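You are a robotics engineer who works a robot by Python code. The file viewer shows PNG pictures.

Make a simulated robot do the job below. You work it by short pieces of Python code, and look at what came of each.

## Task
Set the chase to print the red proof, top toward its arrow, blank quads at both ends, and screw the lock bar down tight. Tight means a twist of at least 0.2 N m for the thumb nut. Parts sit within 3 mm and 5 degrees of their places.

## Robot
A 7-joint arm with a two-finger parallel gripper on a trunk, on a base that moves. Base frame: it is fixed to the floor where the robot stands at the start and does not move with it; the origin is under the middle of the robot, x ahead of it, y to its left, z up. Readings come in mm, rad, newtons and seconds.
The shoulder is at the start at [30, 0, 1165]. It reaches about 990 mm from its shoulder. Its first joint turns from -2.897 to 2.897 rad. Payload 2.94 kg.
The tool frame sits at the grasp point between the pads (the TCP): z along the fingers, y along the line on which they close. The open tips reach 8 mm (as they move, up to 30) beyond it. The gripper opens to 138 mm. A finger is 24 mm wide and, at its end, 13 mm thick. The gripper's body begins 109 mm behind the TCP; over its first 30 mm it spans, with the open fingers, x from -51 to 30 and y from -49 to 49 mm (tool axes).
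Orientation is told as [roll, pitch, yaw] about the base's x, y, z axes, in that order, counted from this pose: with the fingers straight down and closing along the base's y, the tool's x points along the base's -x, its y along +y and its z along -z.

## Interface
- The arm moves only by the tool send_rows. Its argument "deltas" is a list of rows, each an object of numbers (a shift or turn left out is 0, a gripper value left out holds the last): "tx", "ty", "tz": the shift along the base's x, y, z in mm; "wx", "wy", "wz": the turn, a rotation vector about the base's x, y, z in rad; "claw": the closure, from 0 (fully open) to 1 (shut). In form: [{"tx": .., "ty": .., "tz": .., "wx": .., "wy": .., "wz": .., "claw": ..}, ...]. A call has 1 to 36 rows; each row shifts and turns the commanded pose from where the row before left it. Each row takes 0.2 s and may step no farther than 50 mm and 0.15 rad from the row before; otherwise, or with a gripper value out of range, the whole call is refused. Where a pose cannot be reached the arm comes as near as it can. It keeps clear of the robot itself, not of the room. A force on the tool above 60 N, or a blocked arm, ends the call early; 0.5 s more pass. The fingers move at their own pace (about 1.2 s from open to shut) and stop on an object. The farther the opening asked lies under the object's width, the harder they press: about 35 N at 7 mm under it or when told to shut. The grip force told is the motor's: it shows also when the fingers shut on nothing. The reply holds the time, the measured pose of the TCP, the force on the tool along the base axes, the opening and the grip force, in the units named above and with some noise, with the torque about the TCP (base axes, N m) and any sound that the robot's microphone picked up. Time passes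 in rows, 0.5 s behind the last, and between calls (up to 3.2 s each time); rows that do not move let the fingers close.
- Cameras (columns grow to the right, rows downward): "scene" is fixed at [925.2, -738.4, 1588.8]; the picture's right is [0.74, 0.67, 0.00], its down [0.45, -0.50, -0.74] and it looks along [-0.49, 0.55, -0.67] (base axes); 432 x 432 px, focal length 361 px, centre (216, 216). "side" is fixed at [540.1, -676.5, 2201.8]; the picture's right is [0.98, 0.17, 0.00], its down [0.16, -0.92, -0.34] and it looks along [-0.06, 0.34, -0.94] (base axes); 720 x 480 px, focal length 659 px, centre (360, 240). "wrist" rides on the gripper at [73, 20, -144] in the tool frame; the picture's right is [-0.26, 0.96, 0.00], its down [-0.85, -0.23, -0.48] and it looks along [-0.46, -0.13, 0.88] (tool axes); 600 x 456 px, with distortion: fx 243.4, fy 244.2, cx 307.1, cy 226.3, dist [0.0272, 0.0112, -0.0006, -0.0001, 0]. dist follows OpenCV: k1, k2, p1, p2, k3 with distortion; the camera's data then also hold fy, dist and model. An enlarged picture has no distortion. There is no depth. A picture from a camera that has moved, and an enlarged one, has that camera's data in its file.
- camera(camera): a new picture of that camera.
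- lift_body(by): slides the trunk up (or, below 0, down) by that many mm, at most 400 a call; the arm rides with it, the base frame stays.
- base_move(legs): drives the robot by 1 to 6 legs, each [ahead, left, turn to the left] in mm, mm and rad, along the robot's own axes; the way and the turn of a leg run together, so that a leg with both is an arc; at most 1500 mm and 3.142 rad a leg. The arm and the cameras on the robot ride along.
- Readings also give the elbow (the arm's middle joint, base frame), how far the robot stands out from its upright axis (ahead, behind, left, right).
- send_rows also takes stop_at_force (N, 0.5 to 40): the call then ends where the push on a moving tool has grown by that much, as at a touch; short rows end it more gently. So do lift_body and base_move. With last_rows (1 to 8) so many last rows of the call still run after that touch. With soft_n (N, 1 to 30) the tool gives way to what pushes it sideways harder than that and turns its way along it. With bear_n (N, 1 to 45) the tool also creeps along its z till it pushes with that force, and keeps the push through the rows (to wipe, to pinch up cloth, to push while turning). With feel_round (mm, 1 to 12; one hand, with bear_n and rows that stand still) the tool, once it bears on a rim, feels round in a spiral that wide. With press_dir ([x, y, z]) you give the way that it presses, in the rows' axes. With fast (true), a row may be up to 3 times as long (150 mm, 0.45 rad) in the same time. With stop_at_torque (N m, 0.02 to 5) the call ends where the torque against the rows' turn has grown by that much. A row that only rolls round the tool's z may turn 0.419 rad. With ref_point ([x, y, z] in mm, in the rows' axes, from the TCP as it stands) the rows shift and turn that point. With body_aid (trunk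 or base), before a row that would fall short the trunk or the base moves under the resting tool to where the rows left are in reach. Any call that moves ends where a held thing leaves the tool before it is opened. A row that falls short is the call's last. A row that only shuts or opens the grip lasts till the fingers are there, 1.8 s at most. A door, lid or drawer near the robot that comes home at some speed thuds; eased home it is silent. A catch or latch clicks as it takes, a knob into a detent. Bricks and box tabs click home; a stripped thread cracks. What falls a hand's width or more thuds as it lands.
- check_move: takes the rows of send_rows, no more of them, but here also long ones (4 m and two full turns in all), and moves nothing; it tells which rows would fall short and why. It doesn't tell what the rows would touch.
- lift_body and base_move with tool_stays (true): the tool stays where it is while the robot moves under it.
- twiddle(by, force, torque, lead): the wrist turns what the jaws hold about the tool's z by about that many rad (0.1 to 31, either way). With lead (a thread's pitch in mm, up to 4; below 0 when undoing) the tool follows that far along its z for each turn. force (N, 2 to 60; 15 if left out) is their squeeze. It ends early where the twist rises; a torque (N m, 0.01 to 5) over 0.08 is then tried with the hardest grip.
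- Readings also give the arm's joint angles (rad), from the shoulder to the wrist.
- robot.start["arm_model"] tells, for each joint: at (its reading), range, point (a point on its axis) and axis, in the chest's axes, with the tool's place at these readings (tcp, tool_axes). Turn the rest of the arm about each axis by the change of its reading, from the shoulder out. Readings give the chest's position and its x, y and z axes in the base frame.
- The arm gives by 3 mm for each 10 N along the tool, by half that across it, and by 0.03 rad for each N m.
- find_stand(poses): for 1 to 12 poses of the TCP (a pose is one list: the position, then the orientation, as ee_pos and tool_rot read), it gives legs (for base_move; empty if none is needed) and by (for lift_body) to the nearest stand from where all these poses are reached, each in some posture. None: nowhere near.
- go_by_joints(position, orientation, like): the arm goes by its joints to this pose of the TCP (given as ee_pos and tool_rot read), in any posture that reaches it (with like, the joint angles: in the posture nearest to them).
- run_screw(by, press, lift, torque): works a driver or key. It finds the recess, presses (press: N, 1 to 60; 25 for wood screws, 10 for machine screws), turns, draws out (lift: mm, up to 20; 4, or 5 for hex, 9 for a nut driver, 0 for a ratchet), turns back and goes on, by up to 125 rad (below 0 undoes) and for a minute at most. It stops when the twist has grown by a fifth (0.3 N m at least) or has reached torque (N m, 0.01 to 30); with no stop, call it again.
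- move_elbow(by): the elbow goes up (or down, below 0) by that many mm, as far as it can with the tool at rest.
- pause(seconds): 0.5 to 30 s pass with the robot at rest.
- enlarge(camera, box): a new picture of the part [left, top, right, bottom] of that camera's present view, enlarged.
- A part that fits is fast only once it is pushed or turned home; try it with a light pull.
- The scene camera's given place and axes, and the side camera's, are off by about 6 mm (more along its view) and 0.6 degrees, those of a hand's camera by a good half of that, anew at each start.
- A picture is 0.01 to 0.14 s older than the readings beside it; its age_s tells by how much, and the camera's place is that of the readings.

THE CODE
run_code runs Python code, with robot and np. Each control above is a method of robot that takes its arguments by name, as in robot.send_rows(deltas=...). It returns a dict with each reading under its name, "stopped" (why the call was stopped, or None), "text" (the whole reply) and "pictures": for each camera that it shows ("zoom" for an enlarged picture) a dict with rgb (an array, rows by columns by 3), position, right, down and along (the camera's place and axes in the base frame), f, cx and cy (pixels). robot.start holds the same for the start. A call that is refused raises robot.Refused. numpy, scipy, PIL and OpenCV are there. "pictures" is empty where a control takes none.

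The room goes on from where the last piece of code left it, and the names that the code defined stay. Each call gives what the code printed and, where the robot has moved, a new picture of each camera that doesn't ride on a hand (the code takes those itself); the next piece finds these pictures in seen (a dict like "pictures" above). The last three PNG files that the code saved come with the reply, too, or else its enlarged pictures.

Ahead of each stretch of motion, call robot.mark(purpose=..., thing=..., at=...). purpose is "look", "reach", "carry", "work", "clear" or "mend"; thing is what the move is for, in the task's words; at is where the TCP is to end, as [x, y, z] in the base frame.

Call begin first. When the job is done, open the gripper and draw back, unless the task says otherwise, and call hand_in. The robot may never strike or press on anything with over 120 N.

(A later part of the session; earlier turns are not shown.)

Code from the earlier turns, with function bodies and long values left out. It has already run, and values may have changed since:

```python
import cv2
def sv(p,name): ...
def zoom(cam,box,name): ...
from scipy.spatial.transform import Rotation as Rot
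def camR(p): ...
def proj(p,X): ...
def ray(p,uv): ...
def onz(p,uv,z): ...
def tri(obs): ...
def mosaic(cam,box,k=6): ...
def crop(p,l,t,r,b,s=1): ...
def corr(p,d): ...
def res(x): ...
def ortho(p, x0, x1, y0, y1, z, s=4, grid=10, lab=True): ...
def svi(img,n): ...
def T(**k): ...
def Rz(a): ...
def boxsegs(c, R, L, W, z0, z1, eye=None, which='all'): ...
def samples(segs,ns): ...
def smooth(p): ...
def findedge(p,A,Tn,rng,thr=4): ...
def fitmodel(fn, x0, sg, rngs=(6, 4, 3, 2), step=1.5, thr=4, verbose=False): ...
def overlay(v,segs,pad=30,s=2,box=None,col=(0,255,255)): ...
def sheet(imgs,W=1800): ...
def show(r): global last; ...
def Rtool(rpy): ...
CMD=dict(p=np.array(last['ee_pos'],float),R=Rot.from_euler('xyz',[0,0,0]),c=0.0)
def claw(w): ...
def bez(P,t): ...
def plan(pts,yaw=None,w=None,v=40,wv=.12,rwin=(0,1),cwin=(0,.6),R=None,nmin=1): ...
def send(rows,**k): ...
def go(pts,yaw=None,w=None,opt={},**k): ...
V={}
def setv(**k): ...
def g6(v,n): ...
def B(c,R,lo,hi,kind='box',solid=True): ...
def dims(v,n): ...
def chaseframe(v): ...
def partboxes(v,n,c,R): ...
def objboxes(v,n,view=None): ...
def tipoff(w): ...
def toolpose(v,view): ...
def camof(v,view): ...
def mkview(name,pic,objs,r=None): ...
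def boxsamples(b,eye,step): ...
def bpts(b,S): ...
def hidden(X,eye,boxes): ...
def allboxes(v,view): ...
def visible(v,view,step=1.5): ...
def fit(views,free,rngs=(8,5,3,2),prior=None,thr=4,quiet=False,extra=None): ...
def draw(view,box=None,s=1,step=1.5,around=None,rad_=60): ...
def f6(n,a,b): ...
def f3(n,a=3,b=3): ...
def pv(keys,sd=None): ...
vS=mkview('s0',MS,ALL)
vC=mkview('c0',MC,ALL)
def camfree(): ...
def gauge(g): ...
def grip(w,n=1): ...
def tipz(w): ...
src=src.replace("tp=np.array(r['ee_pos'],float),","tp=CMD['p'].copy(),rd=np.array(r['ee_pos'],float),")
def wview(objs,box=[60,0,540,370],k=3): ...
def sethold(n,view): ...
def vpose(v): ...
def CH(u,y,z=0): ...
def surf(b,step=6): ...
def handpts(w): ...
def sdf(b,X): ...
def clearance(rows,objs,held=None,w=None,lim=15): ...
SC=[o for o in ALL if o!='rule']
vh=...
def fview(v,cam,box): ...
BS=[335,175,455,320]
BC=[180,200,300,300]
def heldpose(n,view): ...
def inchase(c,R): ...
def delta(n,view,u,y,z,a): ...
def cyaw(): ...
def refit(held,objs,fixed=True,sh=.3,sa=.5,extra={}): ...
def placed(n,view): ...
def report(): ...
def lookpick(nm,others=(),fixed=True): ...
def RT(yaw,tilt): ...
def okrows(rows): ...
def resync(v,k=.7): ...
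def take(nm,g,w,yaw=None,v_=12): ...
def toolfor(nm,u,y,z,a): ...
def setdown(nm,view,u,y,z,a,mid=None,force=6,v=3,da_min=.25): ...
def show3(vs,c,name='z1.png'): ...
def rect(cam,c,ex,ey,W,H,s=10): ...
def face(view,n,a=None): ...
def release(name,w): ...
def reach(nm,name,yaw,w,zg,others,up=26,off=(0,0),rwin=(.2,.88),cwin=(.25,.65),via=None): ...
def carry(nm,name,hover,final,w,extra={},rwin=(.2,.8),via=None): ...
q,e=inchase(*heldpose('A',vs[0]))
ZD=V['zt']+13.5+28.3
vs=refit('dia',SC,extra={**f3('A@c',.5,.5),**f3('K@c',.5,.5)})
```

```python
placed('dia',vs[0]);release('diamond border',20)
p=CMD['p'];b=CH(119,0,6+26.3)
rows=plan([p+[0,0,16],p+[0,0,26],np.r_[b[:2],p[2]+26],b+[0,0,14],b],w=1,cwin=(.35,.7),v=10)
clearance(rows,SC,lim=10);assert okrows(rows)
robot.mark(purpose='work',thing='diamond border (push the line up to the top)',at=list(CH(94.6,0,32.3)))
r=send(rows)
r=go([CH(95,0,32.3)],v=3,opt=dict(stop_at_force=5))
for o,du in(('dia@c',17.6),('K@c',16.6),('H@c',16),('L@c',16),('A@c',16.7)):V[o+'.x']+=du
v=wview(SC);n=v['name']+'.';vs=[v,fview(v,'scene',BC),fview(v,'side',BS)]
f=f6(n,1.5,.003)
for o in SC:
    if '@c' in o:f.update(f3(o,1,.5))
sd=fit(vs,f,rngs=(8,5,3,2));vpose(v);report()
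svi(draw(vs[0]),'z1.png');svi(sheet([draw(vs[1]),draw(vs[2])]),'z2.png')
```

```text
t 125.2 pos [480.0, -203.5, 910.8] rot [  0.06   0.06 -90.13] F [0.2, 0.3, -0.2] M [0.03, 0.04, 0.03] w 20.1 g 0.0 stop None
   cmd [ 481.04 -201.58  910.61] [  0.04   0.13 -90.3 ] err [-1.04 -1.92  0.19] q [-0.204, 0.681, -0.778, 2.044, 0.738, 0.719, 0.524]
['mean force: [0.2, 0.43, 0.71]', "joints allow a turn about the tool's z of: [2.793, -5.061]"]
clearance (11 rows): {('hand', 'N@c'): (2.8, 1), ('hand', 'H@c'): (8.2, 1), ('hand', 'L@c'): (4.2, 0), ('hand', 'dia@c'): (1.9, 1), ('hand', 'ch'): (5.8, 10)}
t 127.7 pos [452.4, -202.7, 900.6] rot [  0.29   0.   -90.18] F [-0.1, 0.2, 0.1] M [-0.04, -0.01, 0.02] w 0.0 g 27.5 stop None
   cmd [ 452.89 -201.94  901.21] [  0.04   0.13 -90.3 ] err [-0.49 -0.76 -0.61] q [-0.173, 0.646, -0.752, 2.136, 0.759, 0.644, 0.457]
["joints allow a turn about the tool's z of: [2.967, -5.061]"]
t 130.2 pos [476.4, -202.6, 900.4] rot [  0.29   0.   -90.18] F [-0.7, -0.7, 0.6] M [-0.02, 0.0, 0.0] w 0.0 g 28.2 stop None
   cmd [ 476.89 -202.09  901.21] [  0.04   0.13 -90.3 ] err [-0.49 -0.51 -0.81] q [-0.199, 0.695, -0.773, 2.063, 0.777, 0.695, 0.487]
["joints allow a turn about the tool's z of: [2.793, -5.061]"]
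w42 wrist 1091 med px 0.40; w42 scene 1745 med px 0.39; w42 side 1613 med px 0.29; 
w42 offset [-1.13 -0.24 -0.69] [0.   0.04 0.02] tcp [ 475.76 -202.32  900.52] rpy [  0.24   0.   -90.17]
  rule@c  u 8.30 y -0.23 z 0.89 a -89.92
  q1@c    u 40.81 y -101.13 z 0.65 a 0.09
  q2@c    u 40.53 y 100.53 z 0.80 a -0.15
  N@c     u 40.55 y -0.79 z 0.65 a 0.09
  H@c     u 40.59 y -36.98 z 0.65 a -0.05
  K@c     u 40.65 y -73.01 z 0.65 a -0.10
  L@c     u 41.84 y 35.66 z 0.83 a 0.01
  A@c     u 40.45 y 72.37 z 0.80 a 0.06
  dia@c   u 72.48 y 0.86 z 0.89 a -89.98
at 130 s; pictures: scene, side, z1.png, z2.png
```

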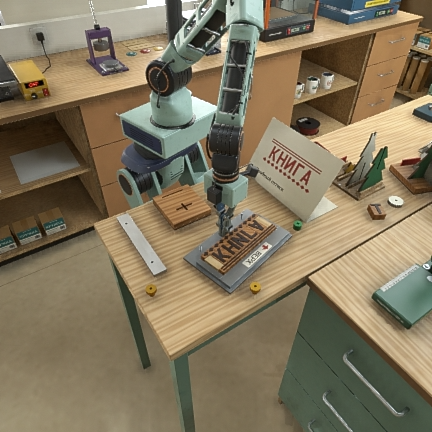

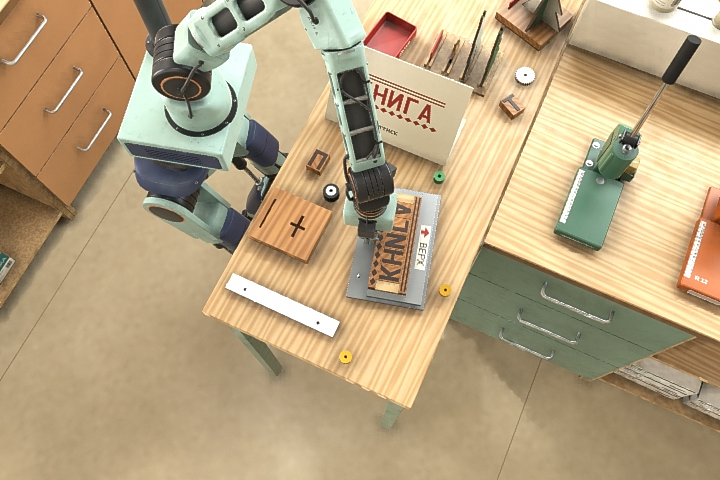

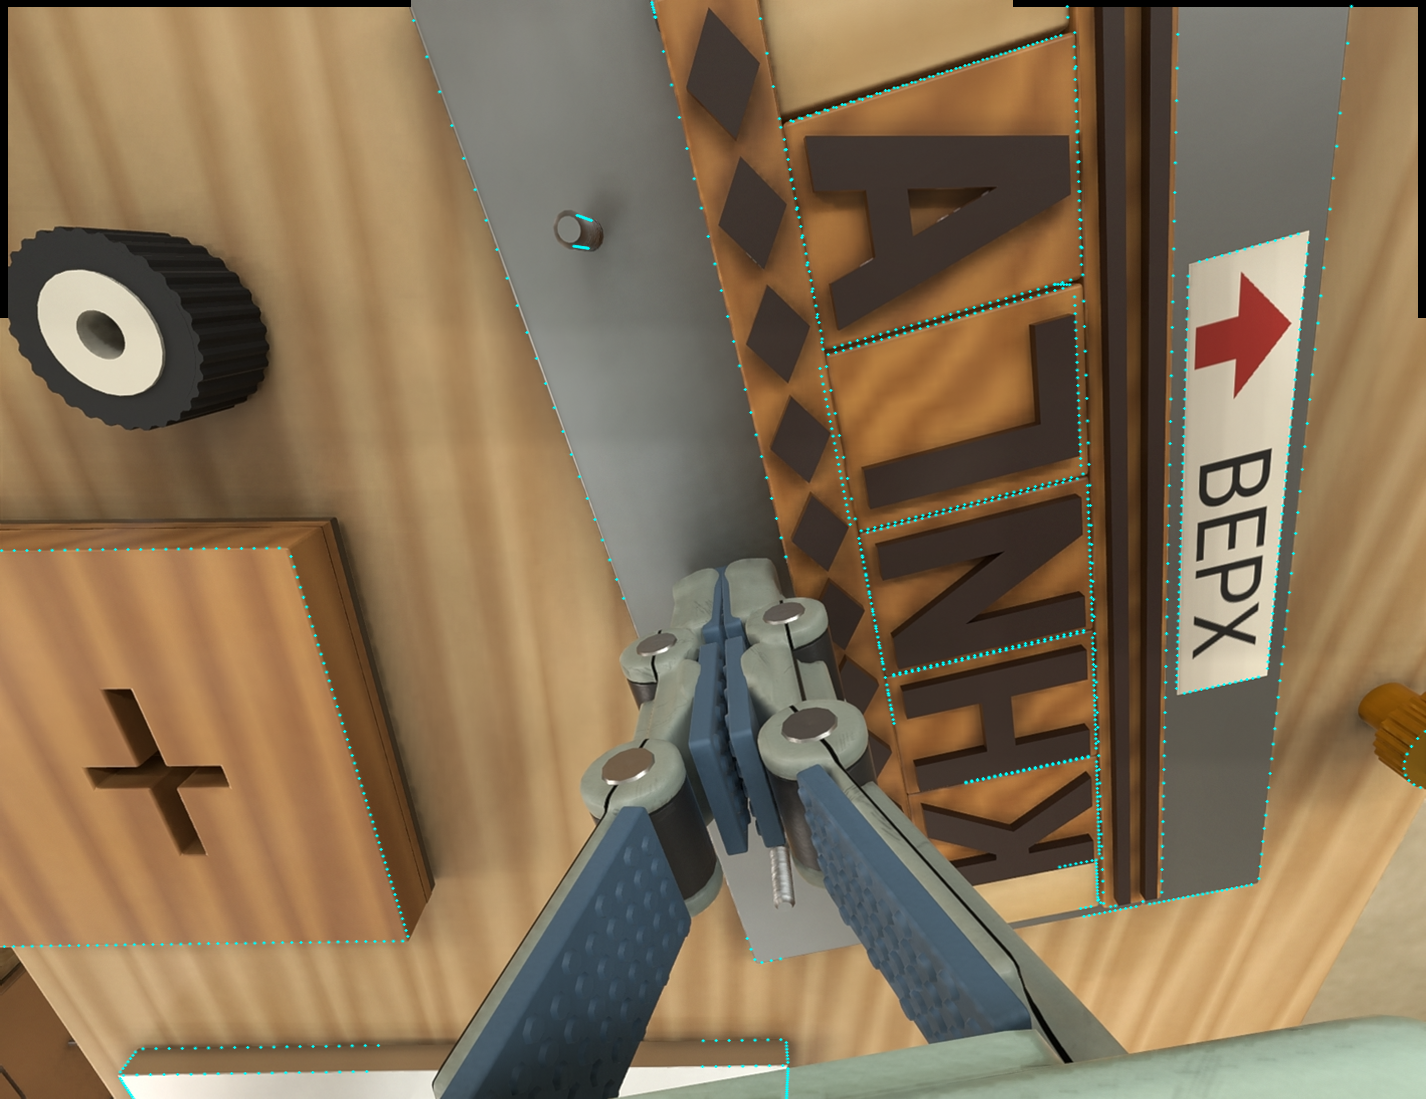

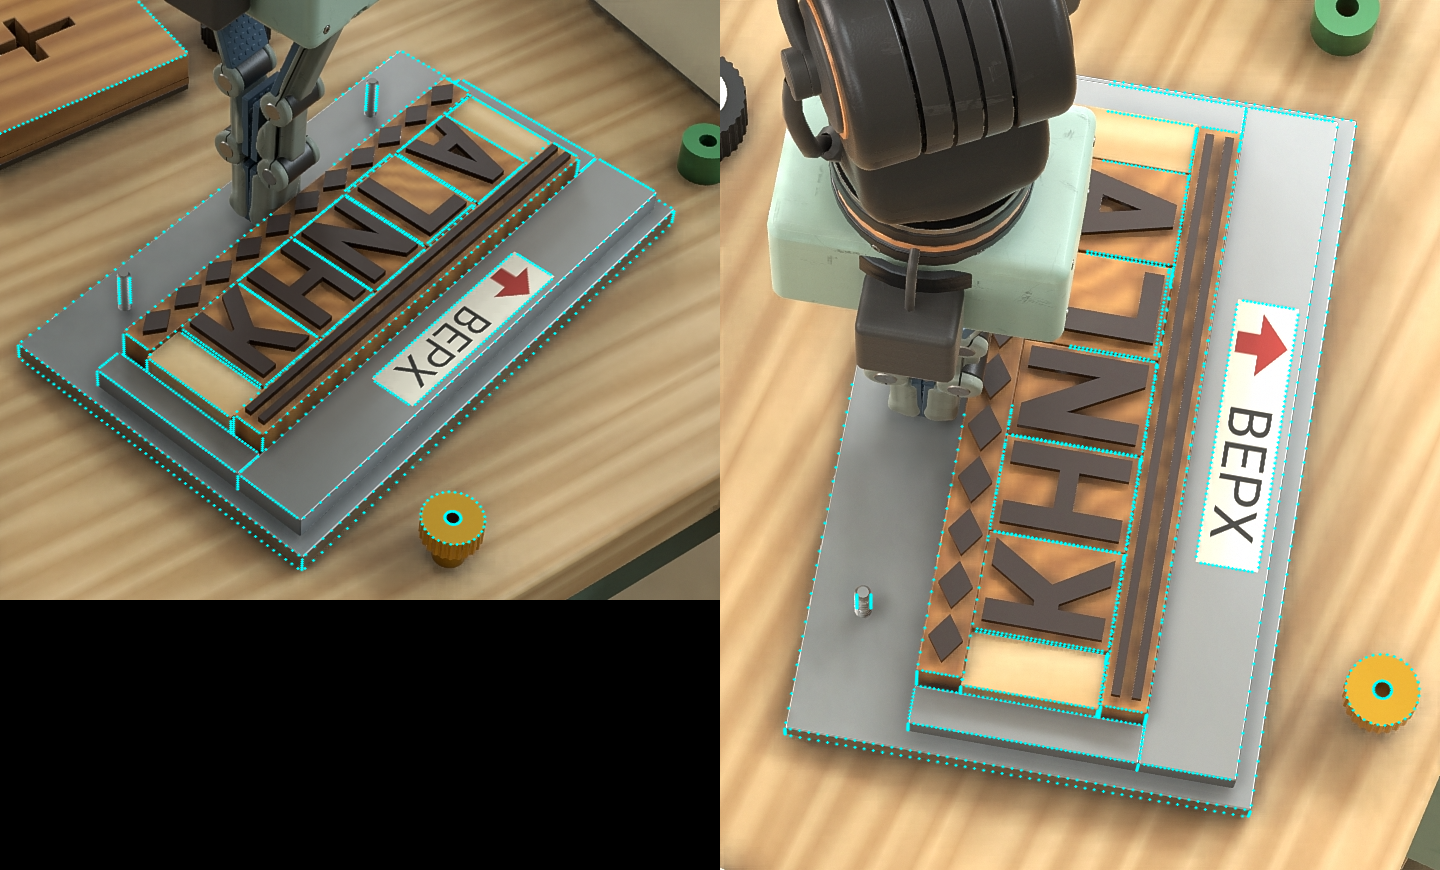

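```python
V['L@c.x']+=1.25;V['q2@c.y']+=1.0
vpush=vs
robot.mark(purpose='reach',thing='lock bar',at=[V['bar.x'],V['bar.y'],895.8])
p=CMD['p'];g=np.array([V['bar.x'],V['bar.y'],895.8])
rows=plan([p+[-8,0,15],p+[-18,-5,65],g+[20,25,72],g+[0,0,50],g+[0,0,18]],yaw=V['bar.a'],w=46,cwin=(.25,.7),rwin=(.2,.88),v=36,wv=.14)
clearance(rows,SC,lim=12);assert okrows(rows)
r=send(rows)
vs=lookpick('bar',[])
svi(draw(vs[0]),'z1.png')
old="'cyl',False))\n        return o"
new="'cyl',False))\n        for s,k in((-1,'sR'),(1,'sL')):o.append(B(c+R@[-v[k+'u'],v[k+'y'],0],R,[-v['stopR'],-v['stopR'],0],[v['stopR'],v['stopR'],v['studH']],'circle',False))\n        return o"
assert old in src;src=src.replace(old,new);exec(src)
setv(sRu=103.5,sLu=103.5,sRy=-85,sLy=85,stopR=2.1,studH=21.8)
SV=[vS,vC,vh,vpush[0],vs[1],vs[2]]
sd=fit(SV,dict(sRu=.4,sLu=.4,sRy=.4,sLy=.4,stopR=.2,studH=.7),rngs=(2.5,2,1.5));pv(sd,sd)
ims=[]
for vv in SV:
    for k in('sL','sR'):
        try: ims.append(cv2.resize(draw(vv,around=CH(V[k+'u'],V[k+'y'],V['studH']),rad_=7,s=8),(280,280)))
        except Exception as e: print(e)
svi(sheet(ims,1700),'z2.png')
```

```text
clearance (19 rows): {('hand', 'ch'): (6.5, 0), ('hand', 'dia@c'): (1.3, 0)}
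t 134.4 pos [321.6, -375.0, 914.1] rot [  0.17   0.06 -15.01] F [0.5, -0.4, 0.2] M [0.01, 0.01, 0.0] w 46.7 g 0.1 stop None
   cmd [ 320.97 -374.37  913.8 ] [  0.     0.   -14.85] err [ 0.63 -0.63  0.3 ] q [0.539, 0.567, -0.538, 2.073, 0.49, 0.628, -1.152]
["joints allow a turn about the tool's z of: [4.712, -3.142]"]
w43 wrist 582 med px 0.25; w43 scene 1778 med px 0.42; w43 side 1942 med px 0.40; 
w43 offset [ 0.37 -0.96  0.37] [0.07 0.06 0.02] tcp [ 321.34 -375.33  914.17] rpy [  0.23   0.13 -14.99]
bar.x 321.12(0.16), bar.y -374.67(0.13), bar.a -14.76(0.06)
  rule@c  u 8.30 y -0.23 z 0.89 a -89.92
  q1@c    u 40.81 y -101.13 z 0.65 a 0.09
  q2@c    u 40.53 y 101.53 z 0.80 a -0.15
  N@c     u 40.55 y -0.79 z 0.65 a 0.09
  H@c     u 40.59 y -36.98 z 0.65 a -0.05
  K@c     u 40.65 y -73.01 z 0.65 a -0.10
  L@c     u 40.59 y 35.67 z 0.83 a 0.01
  A@c     u 40.45 y 72.37 z 0.80 a 0.06
  dia@c   u 72.48 y 0.86 z 0.89 a -89.98
s0 side 3534 med px 0.39; c0 scene 3456 med px 0.39; w7 wrist 910 med px 0.32; w42 wrist 1125 med px 0.45; w43 scene 1790 med px 0.41; w43 side 2001 med px 0.39; 
sRu 103.73(0.11), sLu 103.75(0.08), sRy -85.11(0.13), sLy 85.09(0.07), stopR 1.91(0.04), studH 22.62(0.18)
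at 134 s; pictures: scene, side, z1.png, z2.png
```

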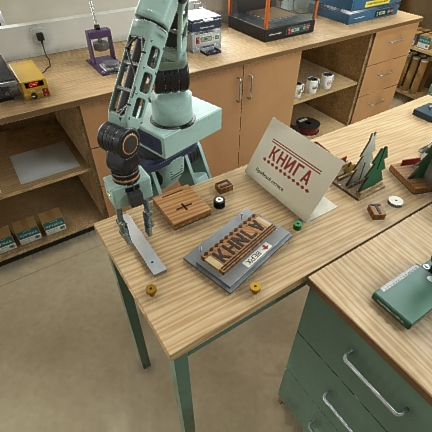

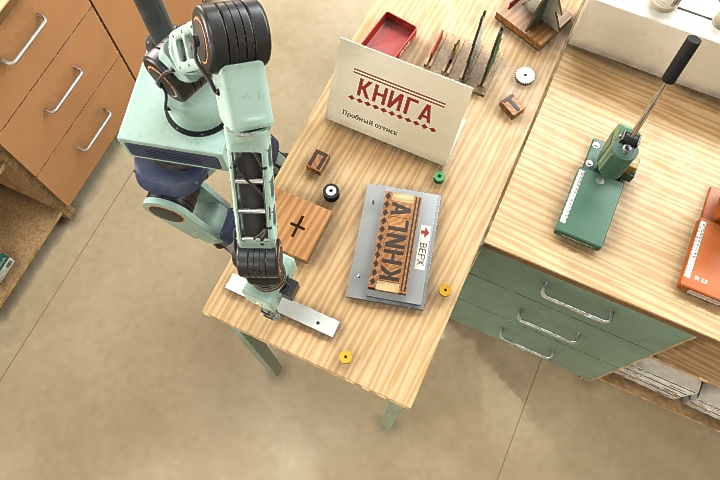

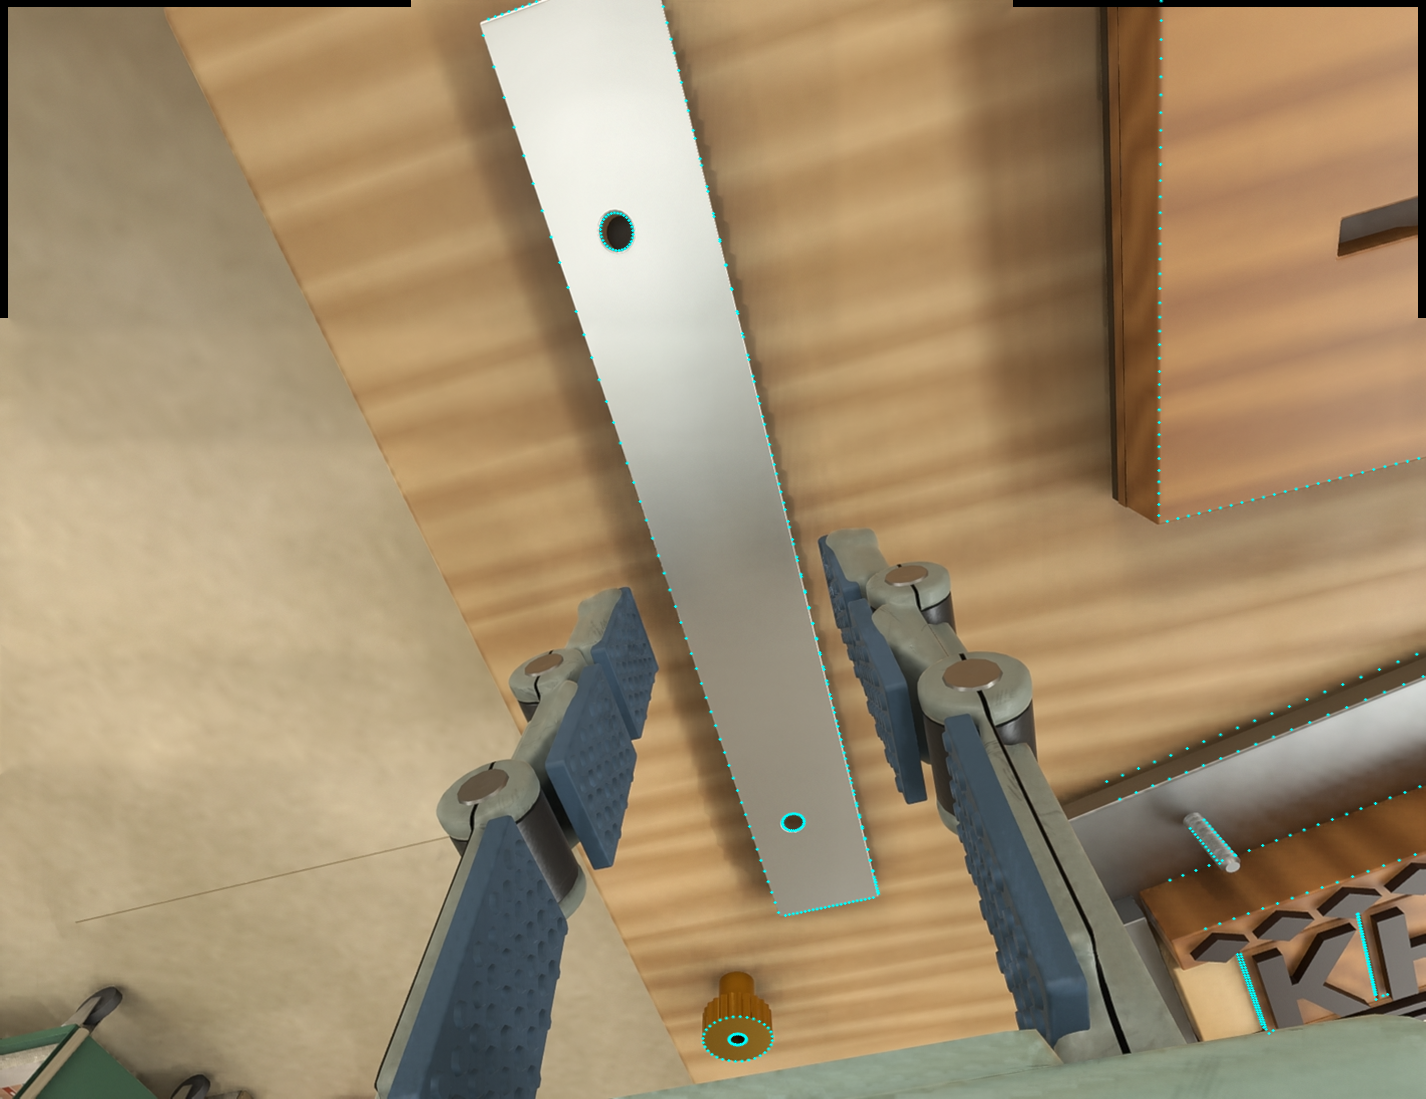

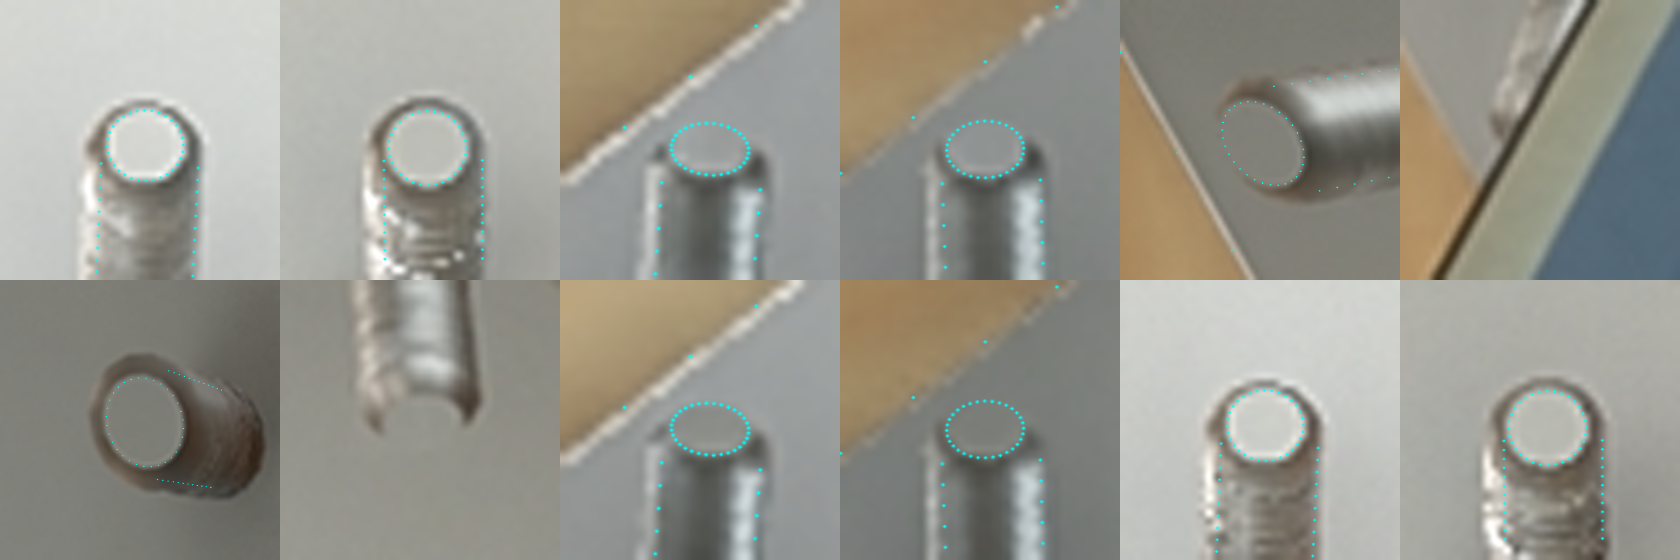

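```python
setv(studU=103.74,studY=85.08,studR=2.9)
resync(vs[0],.5)
r=go([[V['bar.x'],V['bar.y'],895.7]],yaw=V['bar.a'],v=8)
v=wview(SC);n=v['name']+'.';sd=fit([v],{**f6(n,1.5,.003),**f3('bar',1,1)},rngs=(10,6,4,3,2));vpose(v);pv(f3('bar'))
tz=toolpose(V,v)[0]
if 894.4<tz[2]<896.2 and np.hypot(tz[0]-V['bar.x'],tz[1]-V['bar.y'])<2:
    r=grip(27.5)
    v=wview(SC);n=v['name']+'.';sd=fit([v],{**f6(n,1.5,.003),**f3('bar',1,1)},rngs=(10,6,4,3,2));vpose(v);sethold('bar',v);SC.remove('bar')
z=mosaic('scene',[105,205,177,277]);svi(sheet([cv2.resize(z['rgb'],None,fx=2,fy=2),draw(v,around=tz-[0,0,25],rad_=50,s=2)]),'z1.png')
```

```text
t 135.5 pos [319.6, -373.7, 895.5] rot [  0.17   0.06 -15.01] F [0.2, -0.9, -0.5] M [-0.04, -0.02, -0.02] w 46.7 g 0.0 stop None
   cmd [ 321.12 -374.67  895.7 ] [  0.     0.   -14.76] err [-1.52  0.97 -0.2 ] q [0.569, 0.606, -0.503, 2.079, 0.522, 0.585, -1.178]
["joints allow a turn about the tool's z of: [4.712, -3.142]"]
w44 wrist 458 med px 0.24; 
w44 offset [-0.01  0.15 -0.36] [0.05 0.07 0.1 ] tcp [ 321.11 -374.52  895.34] rpy [  0.2    0.13 -14.91]
bar.x 321.15, bar.y -374.58, bar.a -14.67
t 136.7 pos [319.5, -373.8, 895.4] rot [  0.11   0.   -14.61] F [0.5, -0.2, 0.6] M [0.01, 0.11, -0.04] w 35.1 g 34.2 stop None
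   cmd [ 321.12 -374.67  895.7 ] [  0.     0.   -14.76] err [-1.62  0.87 -0.3 ] q [0.572, 0.604, -0.499, 2.077, 0.52, 0.586, -1.185]
['mean force: [-0.23, -0.1, 0.08]', "joints allow a turn about the tool's z of: [4.712, -3.142]"]
w45 wrist 385 med px 0.32; 
w45 offset [-0.04  0.18 -0.71] [0.1  0.05 0.16] tcp [ 321.08 -374.49  894.99] rpy [  0.19   0.08 -14.46]
hold bar [  0.29   0.06 -35.28  -0.19  -0.08  -0.23]
at 137 s; pictures: scene, side, z1.png
```

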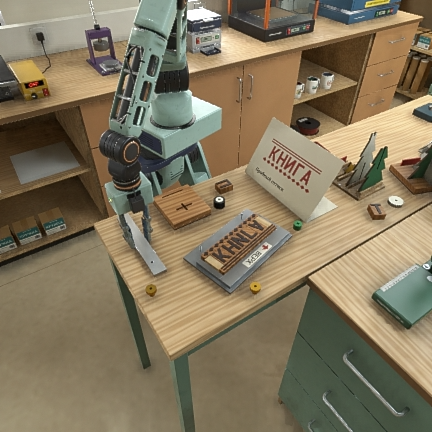

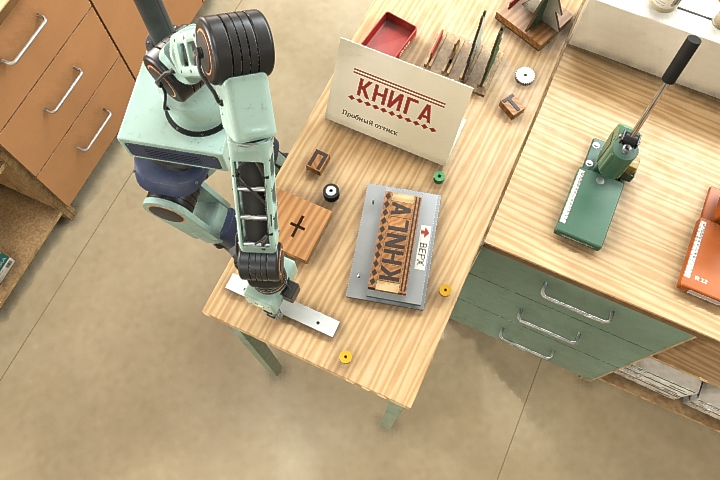

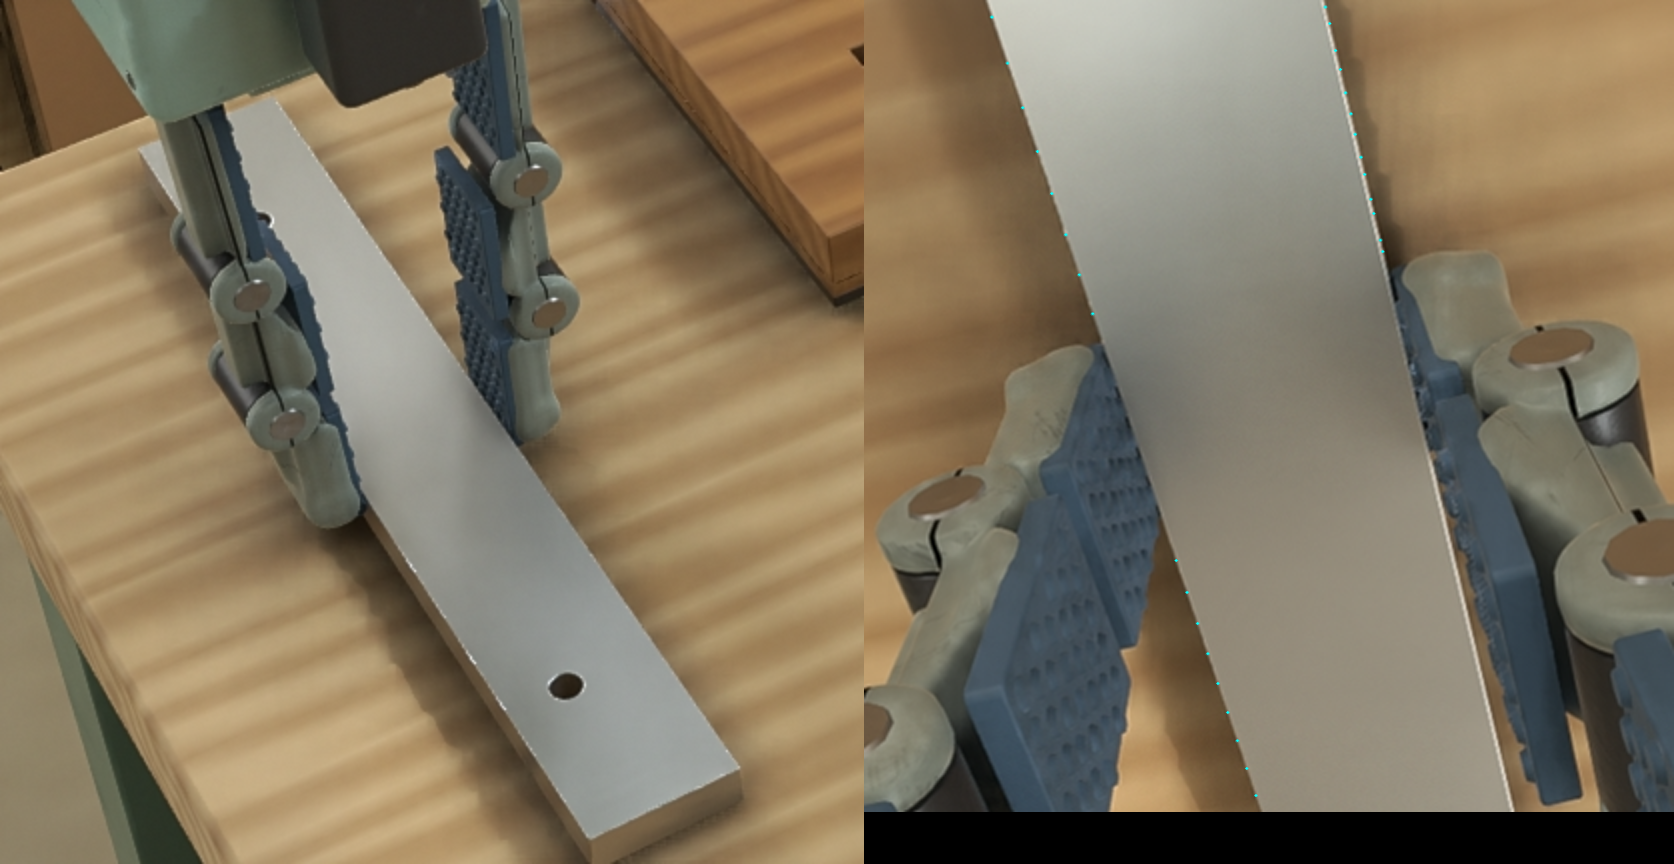

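```python
UB=V['studU']-V['holeO']
robot.mark(purpose='carry',thing='lock bar',at=list(toolfor('bar',UB,0,19.3,-90)[0]))
r=go([CMD['p']+[0,0,22]],v=9)
vs=refit('bar',SC,fixed=False)
h=g6(V,'h_bar.')
if abs(h[2]+35.4)<.8 and abs(h[4])<1 and last['width']>34:
    tg,Rg=toolfor('bar',UB,0,28,-90);p=CMD['p'];Rg=Rot.from_euler('z',Rg.as_euler('xyz')[2])
    rows=plan([p+[0,0,35],[400,-290,968],tg+[0,0,35],tg+[0,0,15],tg],R=Rg,v=26,rwin=(.15,.82),wv=.11)
    assert clearance(rows,SC,'bar',35)>2 and okrows(rows)
    r=send(rows)
    vs=refit('bar',SC)
    svi(sheet([draw(vs[1]),draw(vs[2])]),'z2.png')
svi(draw(vs[0]),'z1.png')
```

```text
t 137.8 pos [319.3, -374.0, 917.2] rot [  0.11   0.   -14.61] F [1.0, 0.7, -2.4] M [-0.02, 0.0, -0.02] w 35.1 g 34.6 stop None
   cmd [ 321.12 -374.67  917.7 ] [  0.     0.   -14.76] err [-1.82  0.67 -0.5 ] q [0.543, 0.557, -0.536, 2.075, 0.478, 0.632, -1.15]
["joints allow a turn about the tool's z of: [4.712, -3.142]"]
w46 wrist 539 med px 0.36; 
w46 offset [-0.24  0.53 -1.03] [0.11 0.06 0.06] tcp [ 320.88 -374.14  916.67] rpy [  0.21   0.08 -14.55]
in hand [  0.21   0.06 -35.37  -0.21  -0.18  -0.2 ] in chase [ 249.73 -172.87   12.38] [ -0.    -0.09 -14.4 ]
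clearance (24 rows): {('held', 'ch'): (5.1, 23), ('held', 'dia@c'): (5.8, 23), ('hand', 'dia@c'): (9.6, 23), ('hand', 'N@c'): (12.8, 23), ('hand', 'L@c'): (14.5, 23)}
t 142.9 pos [471.7, -202.0, 930.6] rot [ -0.17   0.   -90.07] F [-0.6, 0.0, -2.4] M [0.02, 0.01, 0.0] w 35.1 g 34.7 stop None
   cmd [ 471.5  -201.96  932.28] [  0.     0.   -90.15] err [ 0.2  -0.04 -1.68] q [-0.251, 0.63, -0.84, 2.068, 0.696, 0.75, 0.541]
["joints allow a turn about the tool's z of: [2.793, -5.061]"]
w47 wrist 1250 med px 0.35; w47 scene 1910 med px 0.39; w47 side 1787 med px 0.37; 
w47 offset [-0.12  0.71 -0.59] [-0.04 -0.11  0.07] tcp [ 471.38 -201.24  931.7 ] rpy [ -0.06  -0.04 -90.  ]
in hand [  0.54  -0.03 -35.34  -0.44   0.05  -0.24] in chase [100.58   0.25  27.45] [ -0.51   0.01 -89.88]
at 143 s; pictures: scene, side, z2.png, z1.png
```

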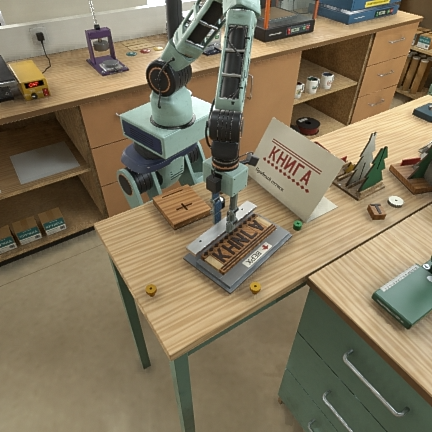

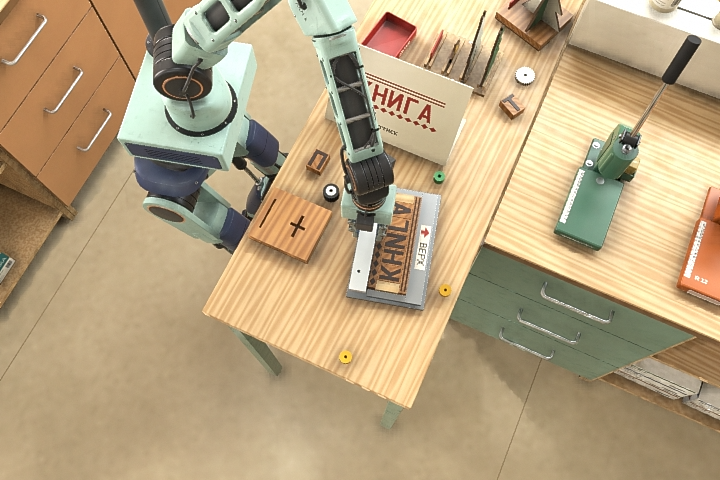

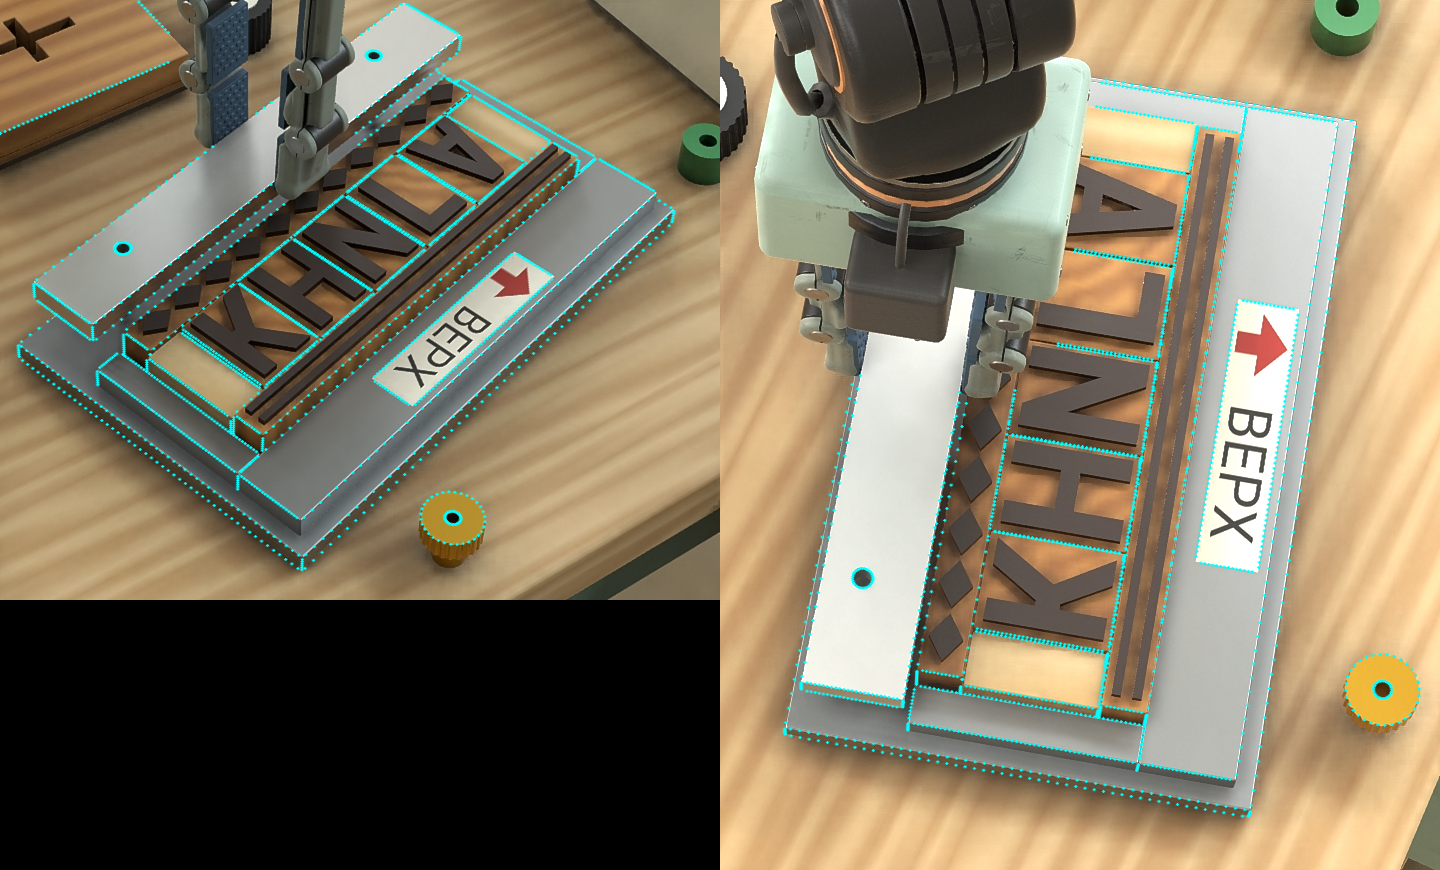

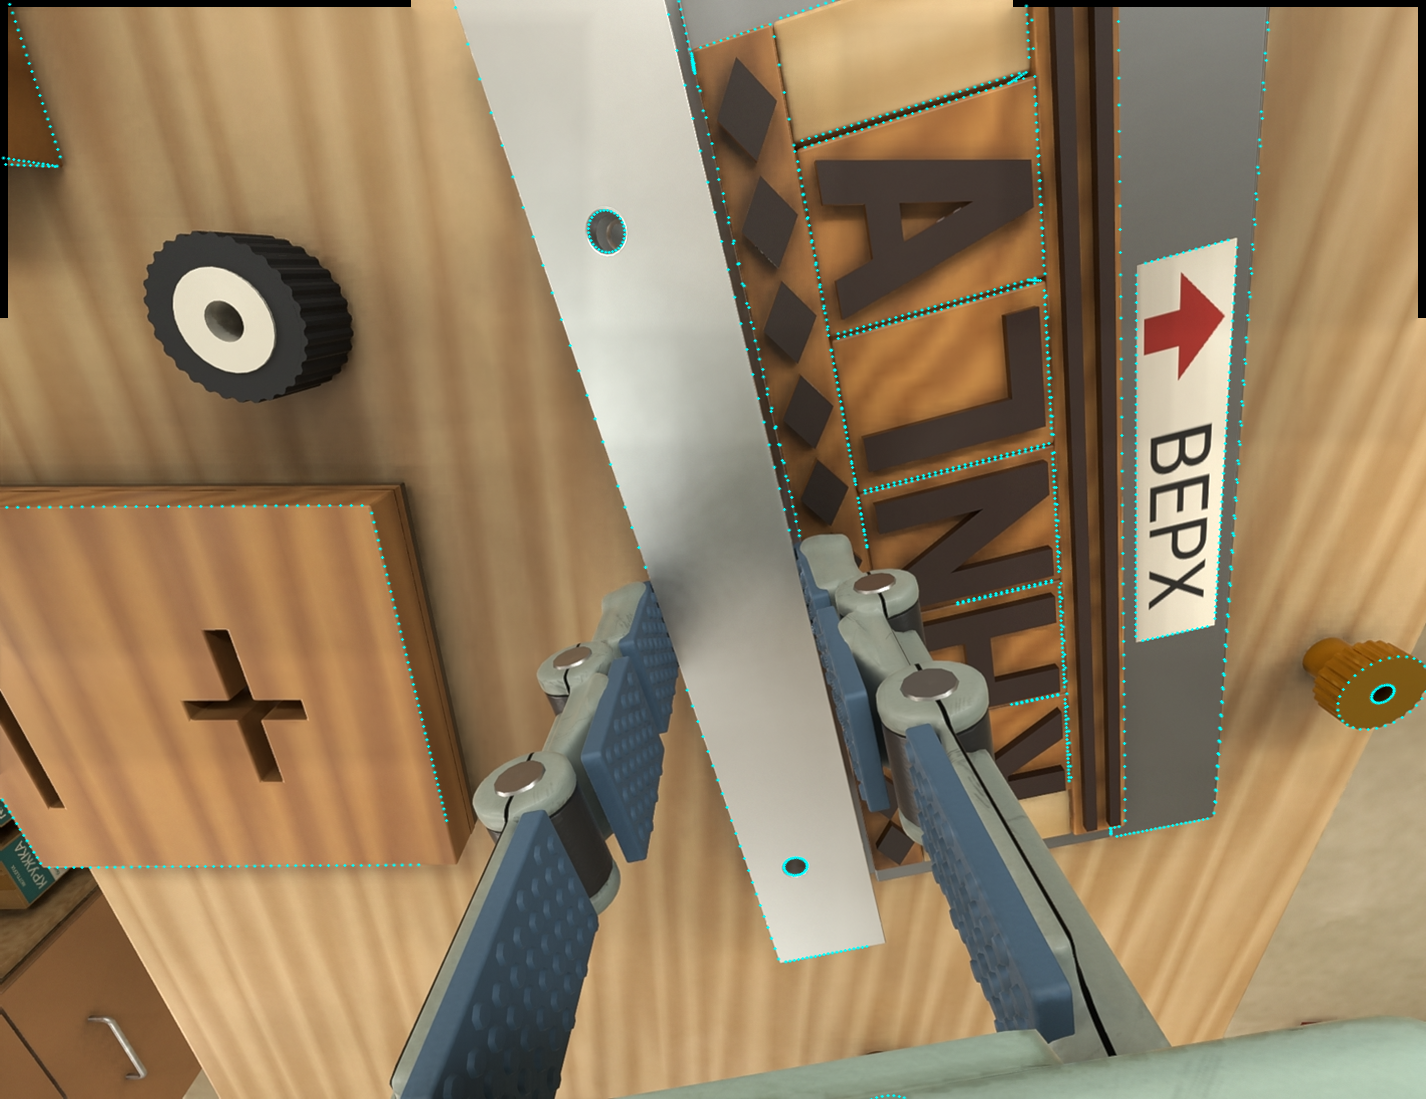

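```python
r=setdown('bar',vs[0],UB,0,19.0,-90,mid=[(UB,0,25.5),(UB,0,23)],v=1.8,force=5)
vs=refit('bar',SC)
def holes(v):
    for b in objboxes(V,'held:bar',v)[1:]:print('hole',inchase(b['c'],b['R'])[0])
holes(vs[0])
zw=dict(vs[0],pic=mosaic('wrist',[212,40,312,116]))
ims=[draw(zw,around=CH(V['studU'],85,26),rad_=12,s=4)]
for vv in vs[1:]:ims.append(draw(vv,around=CH(V['studU'],-85,26),rad_=12,s=8))
ims.append(draw(vs[1],around=CH(78,0,26),rad_=30,s=5))
svi(sheet(ims),'z1.png')
```

```text
delta [ 0.38 -0.25 -8.45] 0
t 144.5 pos [471.3, -202.8, 925.3] rot [ -0.06   0.   -89.95] F [-0.8, -0.5, -0.3] M [0.03, -0.02, 0.04] w 35.1 g 34.4 stop None
   cmd [ 471.89 -202.2   923.83] [  0.     0.   -90.15] err [-0.59 -0.6   1.47] q [-0.237, 0.642, -0.822, 2.072, 0.714, 0.735, 0.525]
["joints allow a turn about the tool's z of: [2.793, -5.061]"]
w48 wrist 1197 med px 0.33; w48 scene 1913 med px 0.40; w48 side 1782 med px 0.36; 
w48 offset [-0.3   0.54  0.2 ] [-0.05 -0.09  0.04] tcp [ 471.59 -201.67  924.03] rpy [  0.04  -0.05 -89.91]
in hand [  0.58  -0.05 -35.3   -0.6    0.08  -0.23] in chase [100.33  -0.22  19.82] [ -0.57   0.04 -89.78]
hole [104.2   84.85  19.91]
hole [103.56 -85.31  19.79]
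at 145 s; pictures: scene, side, z1.png
```

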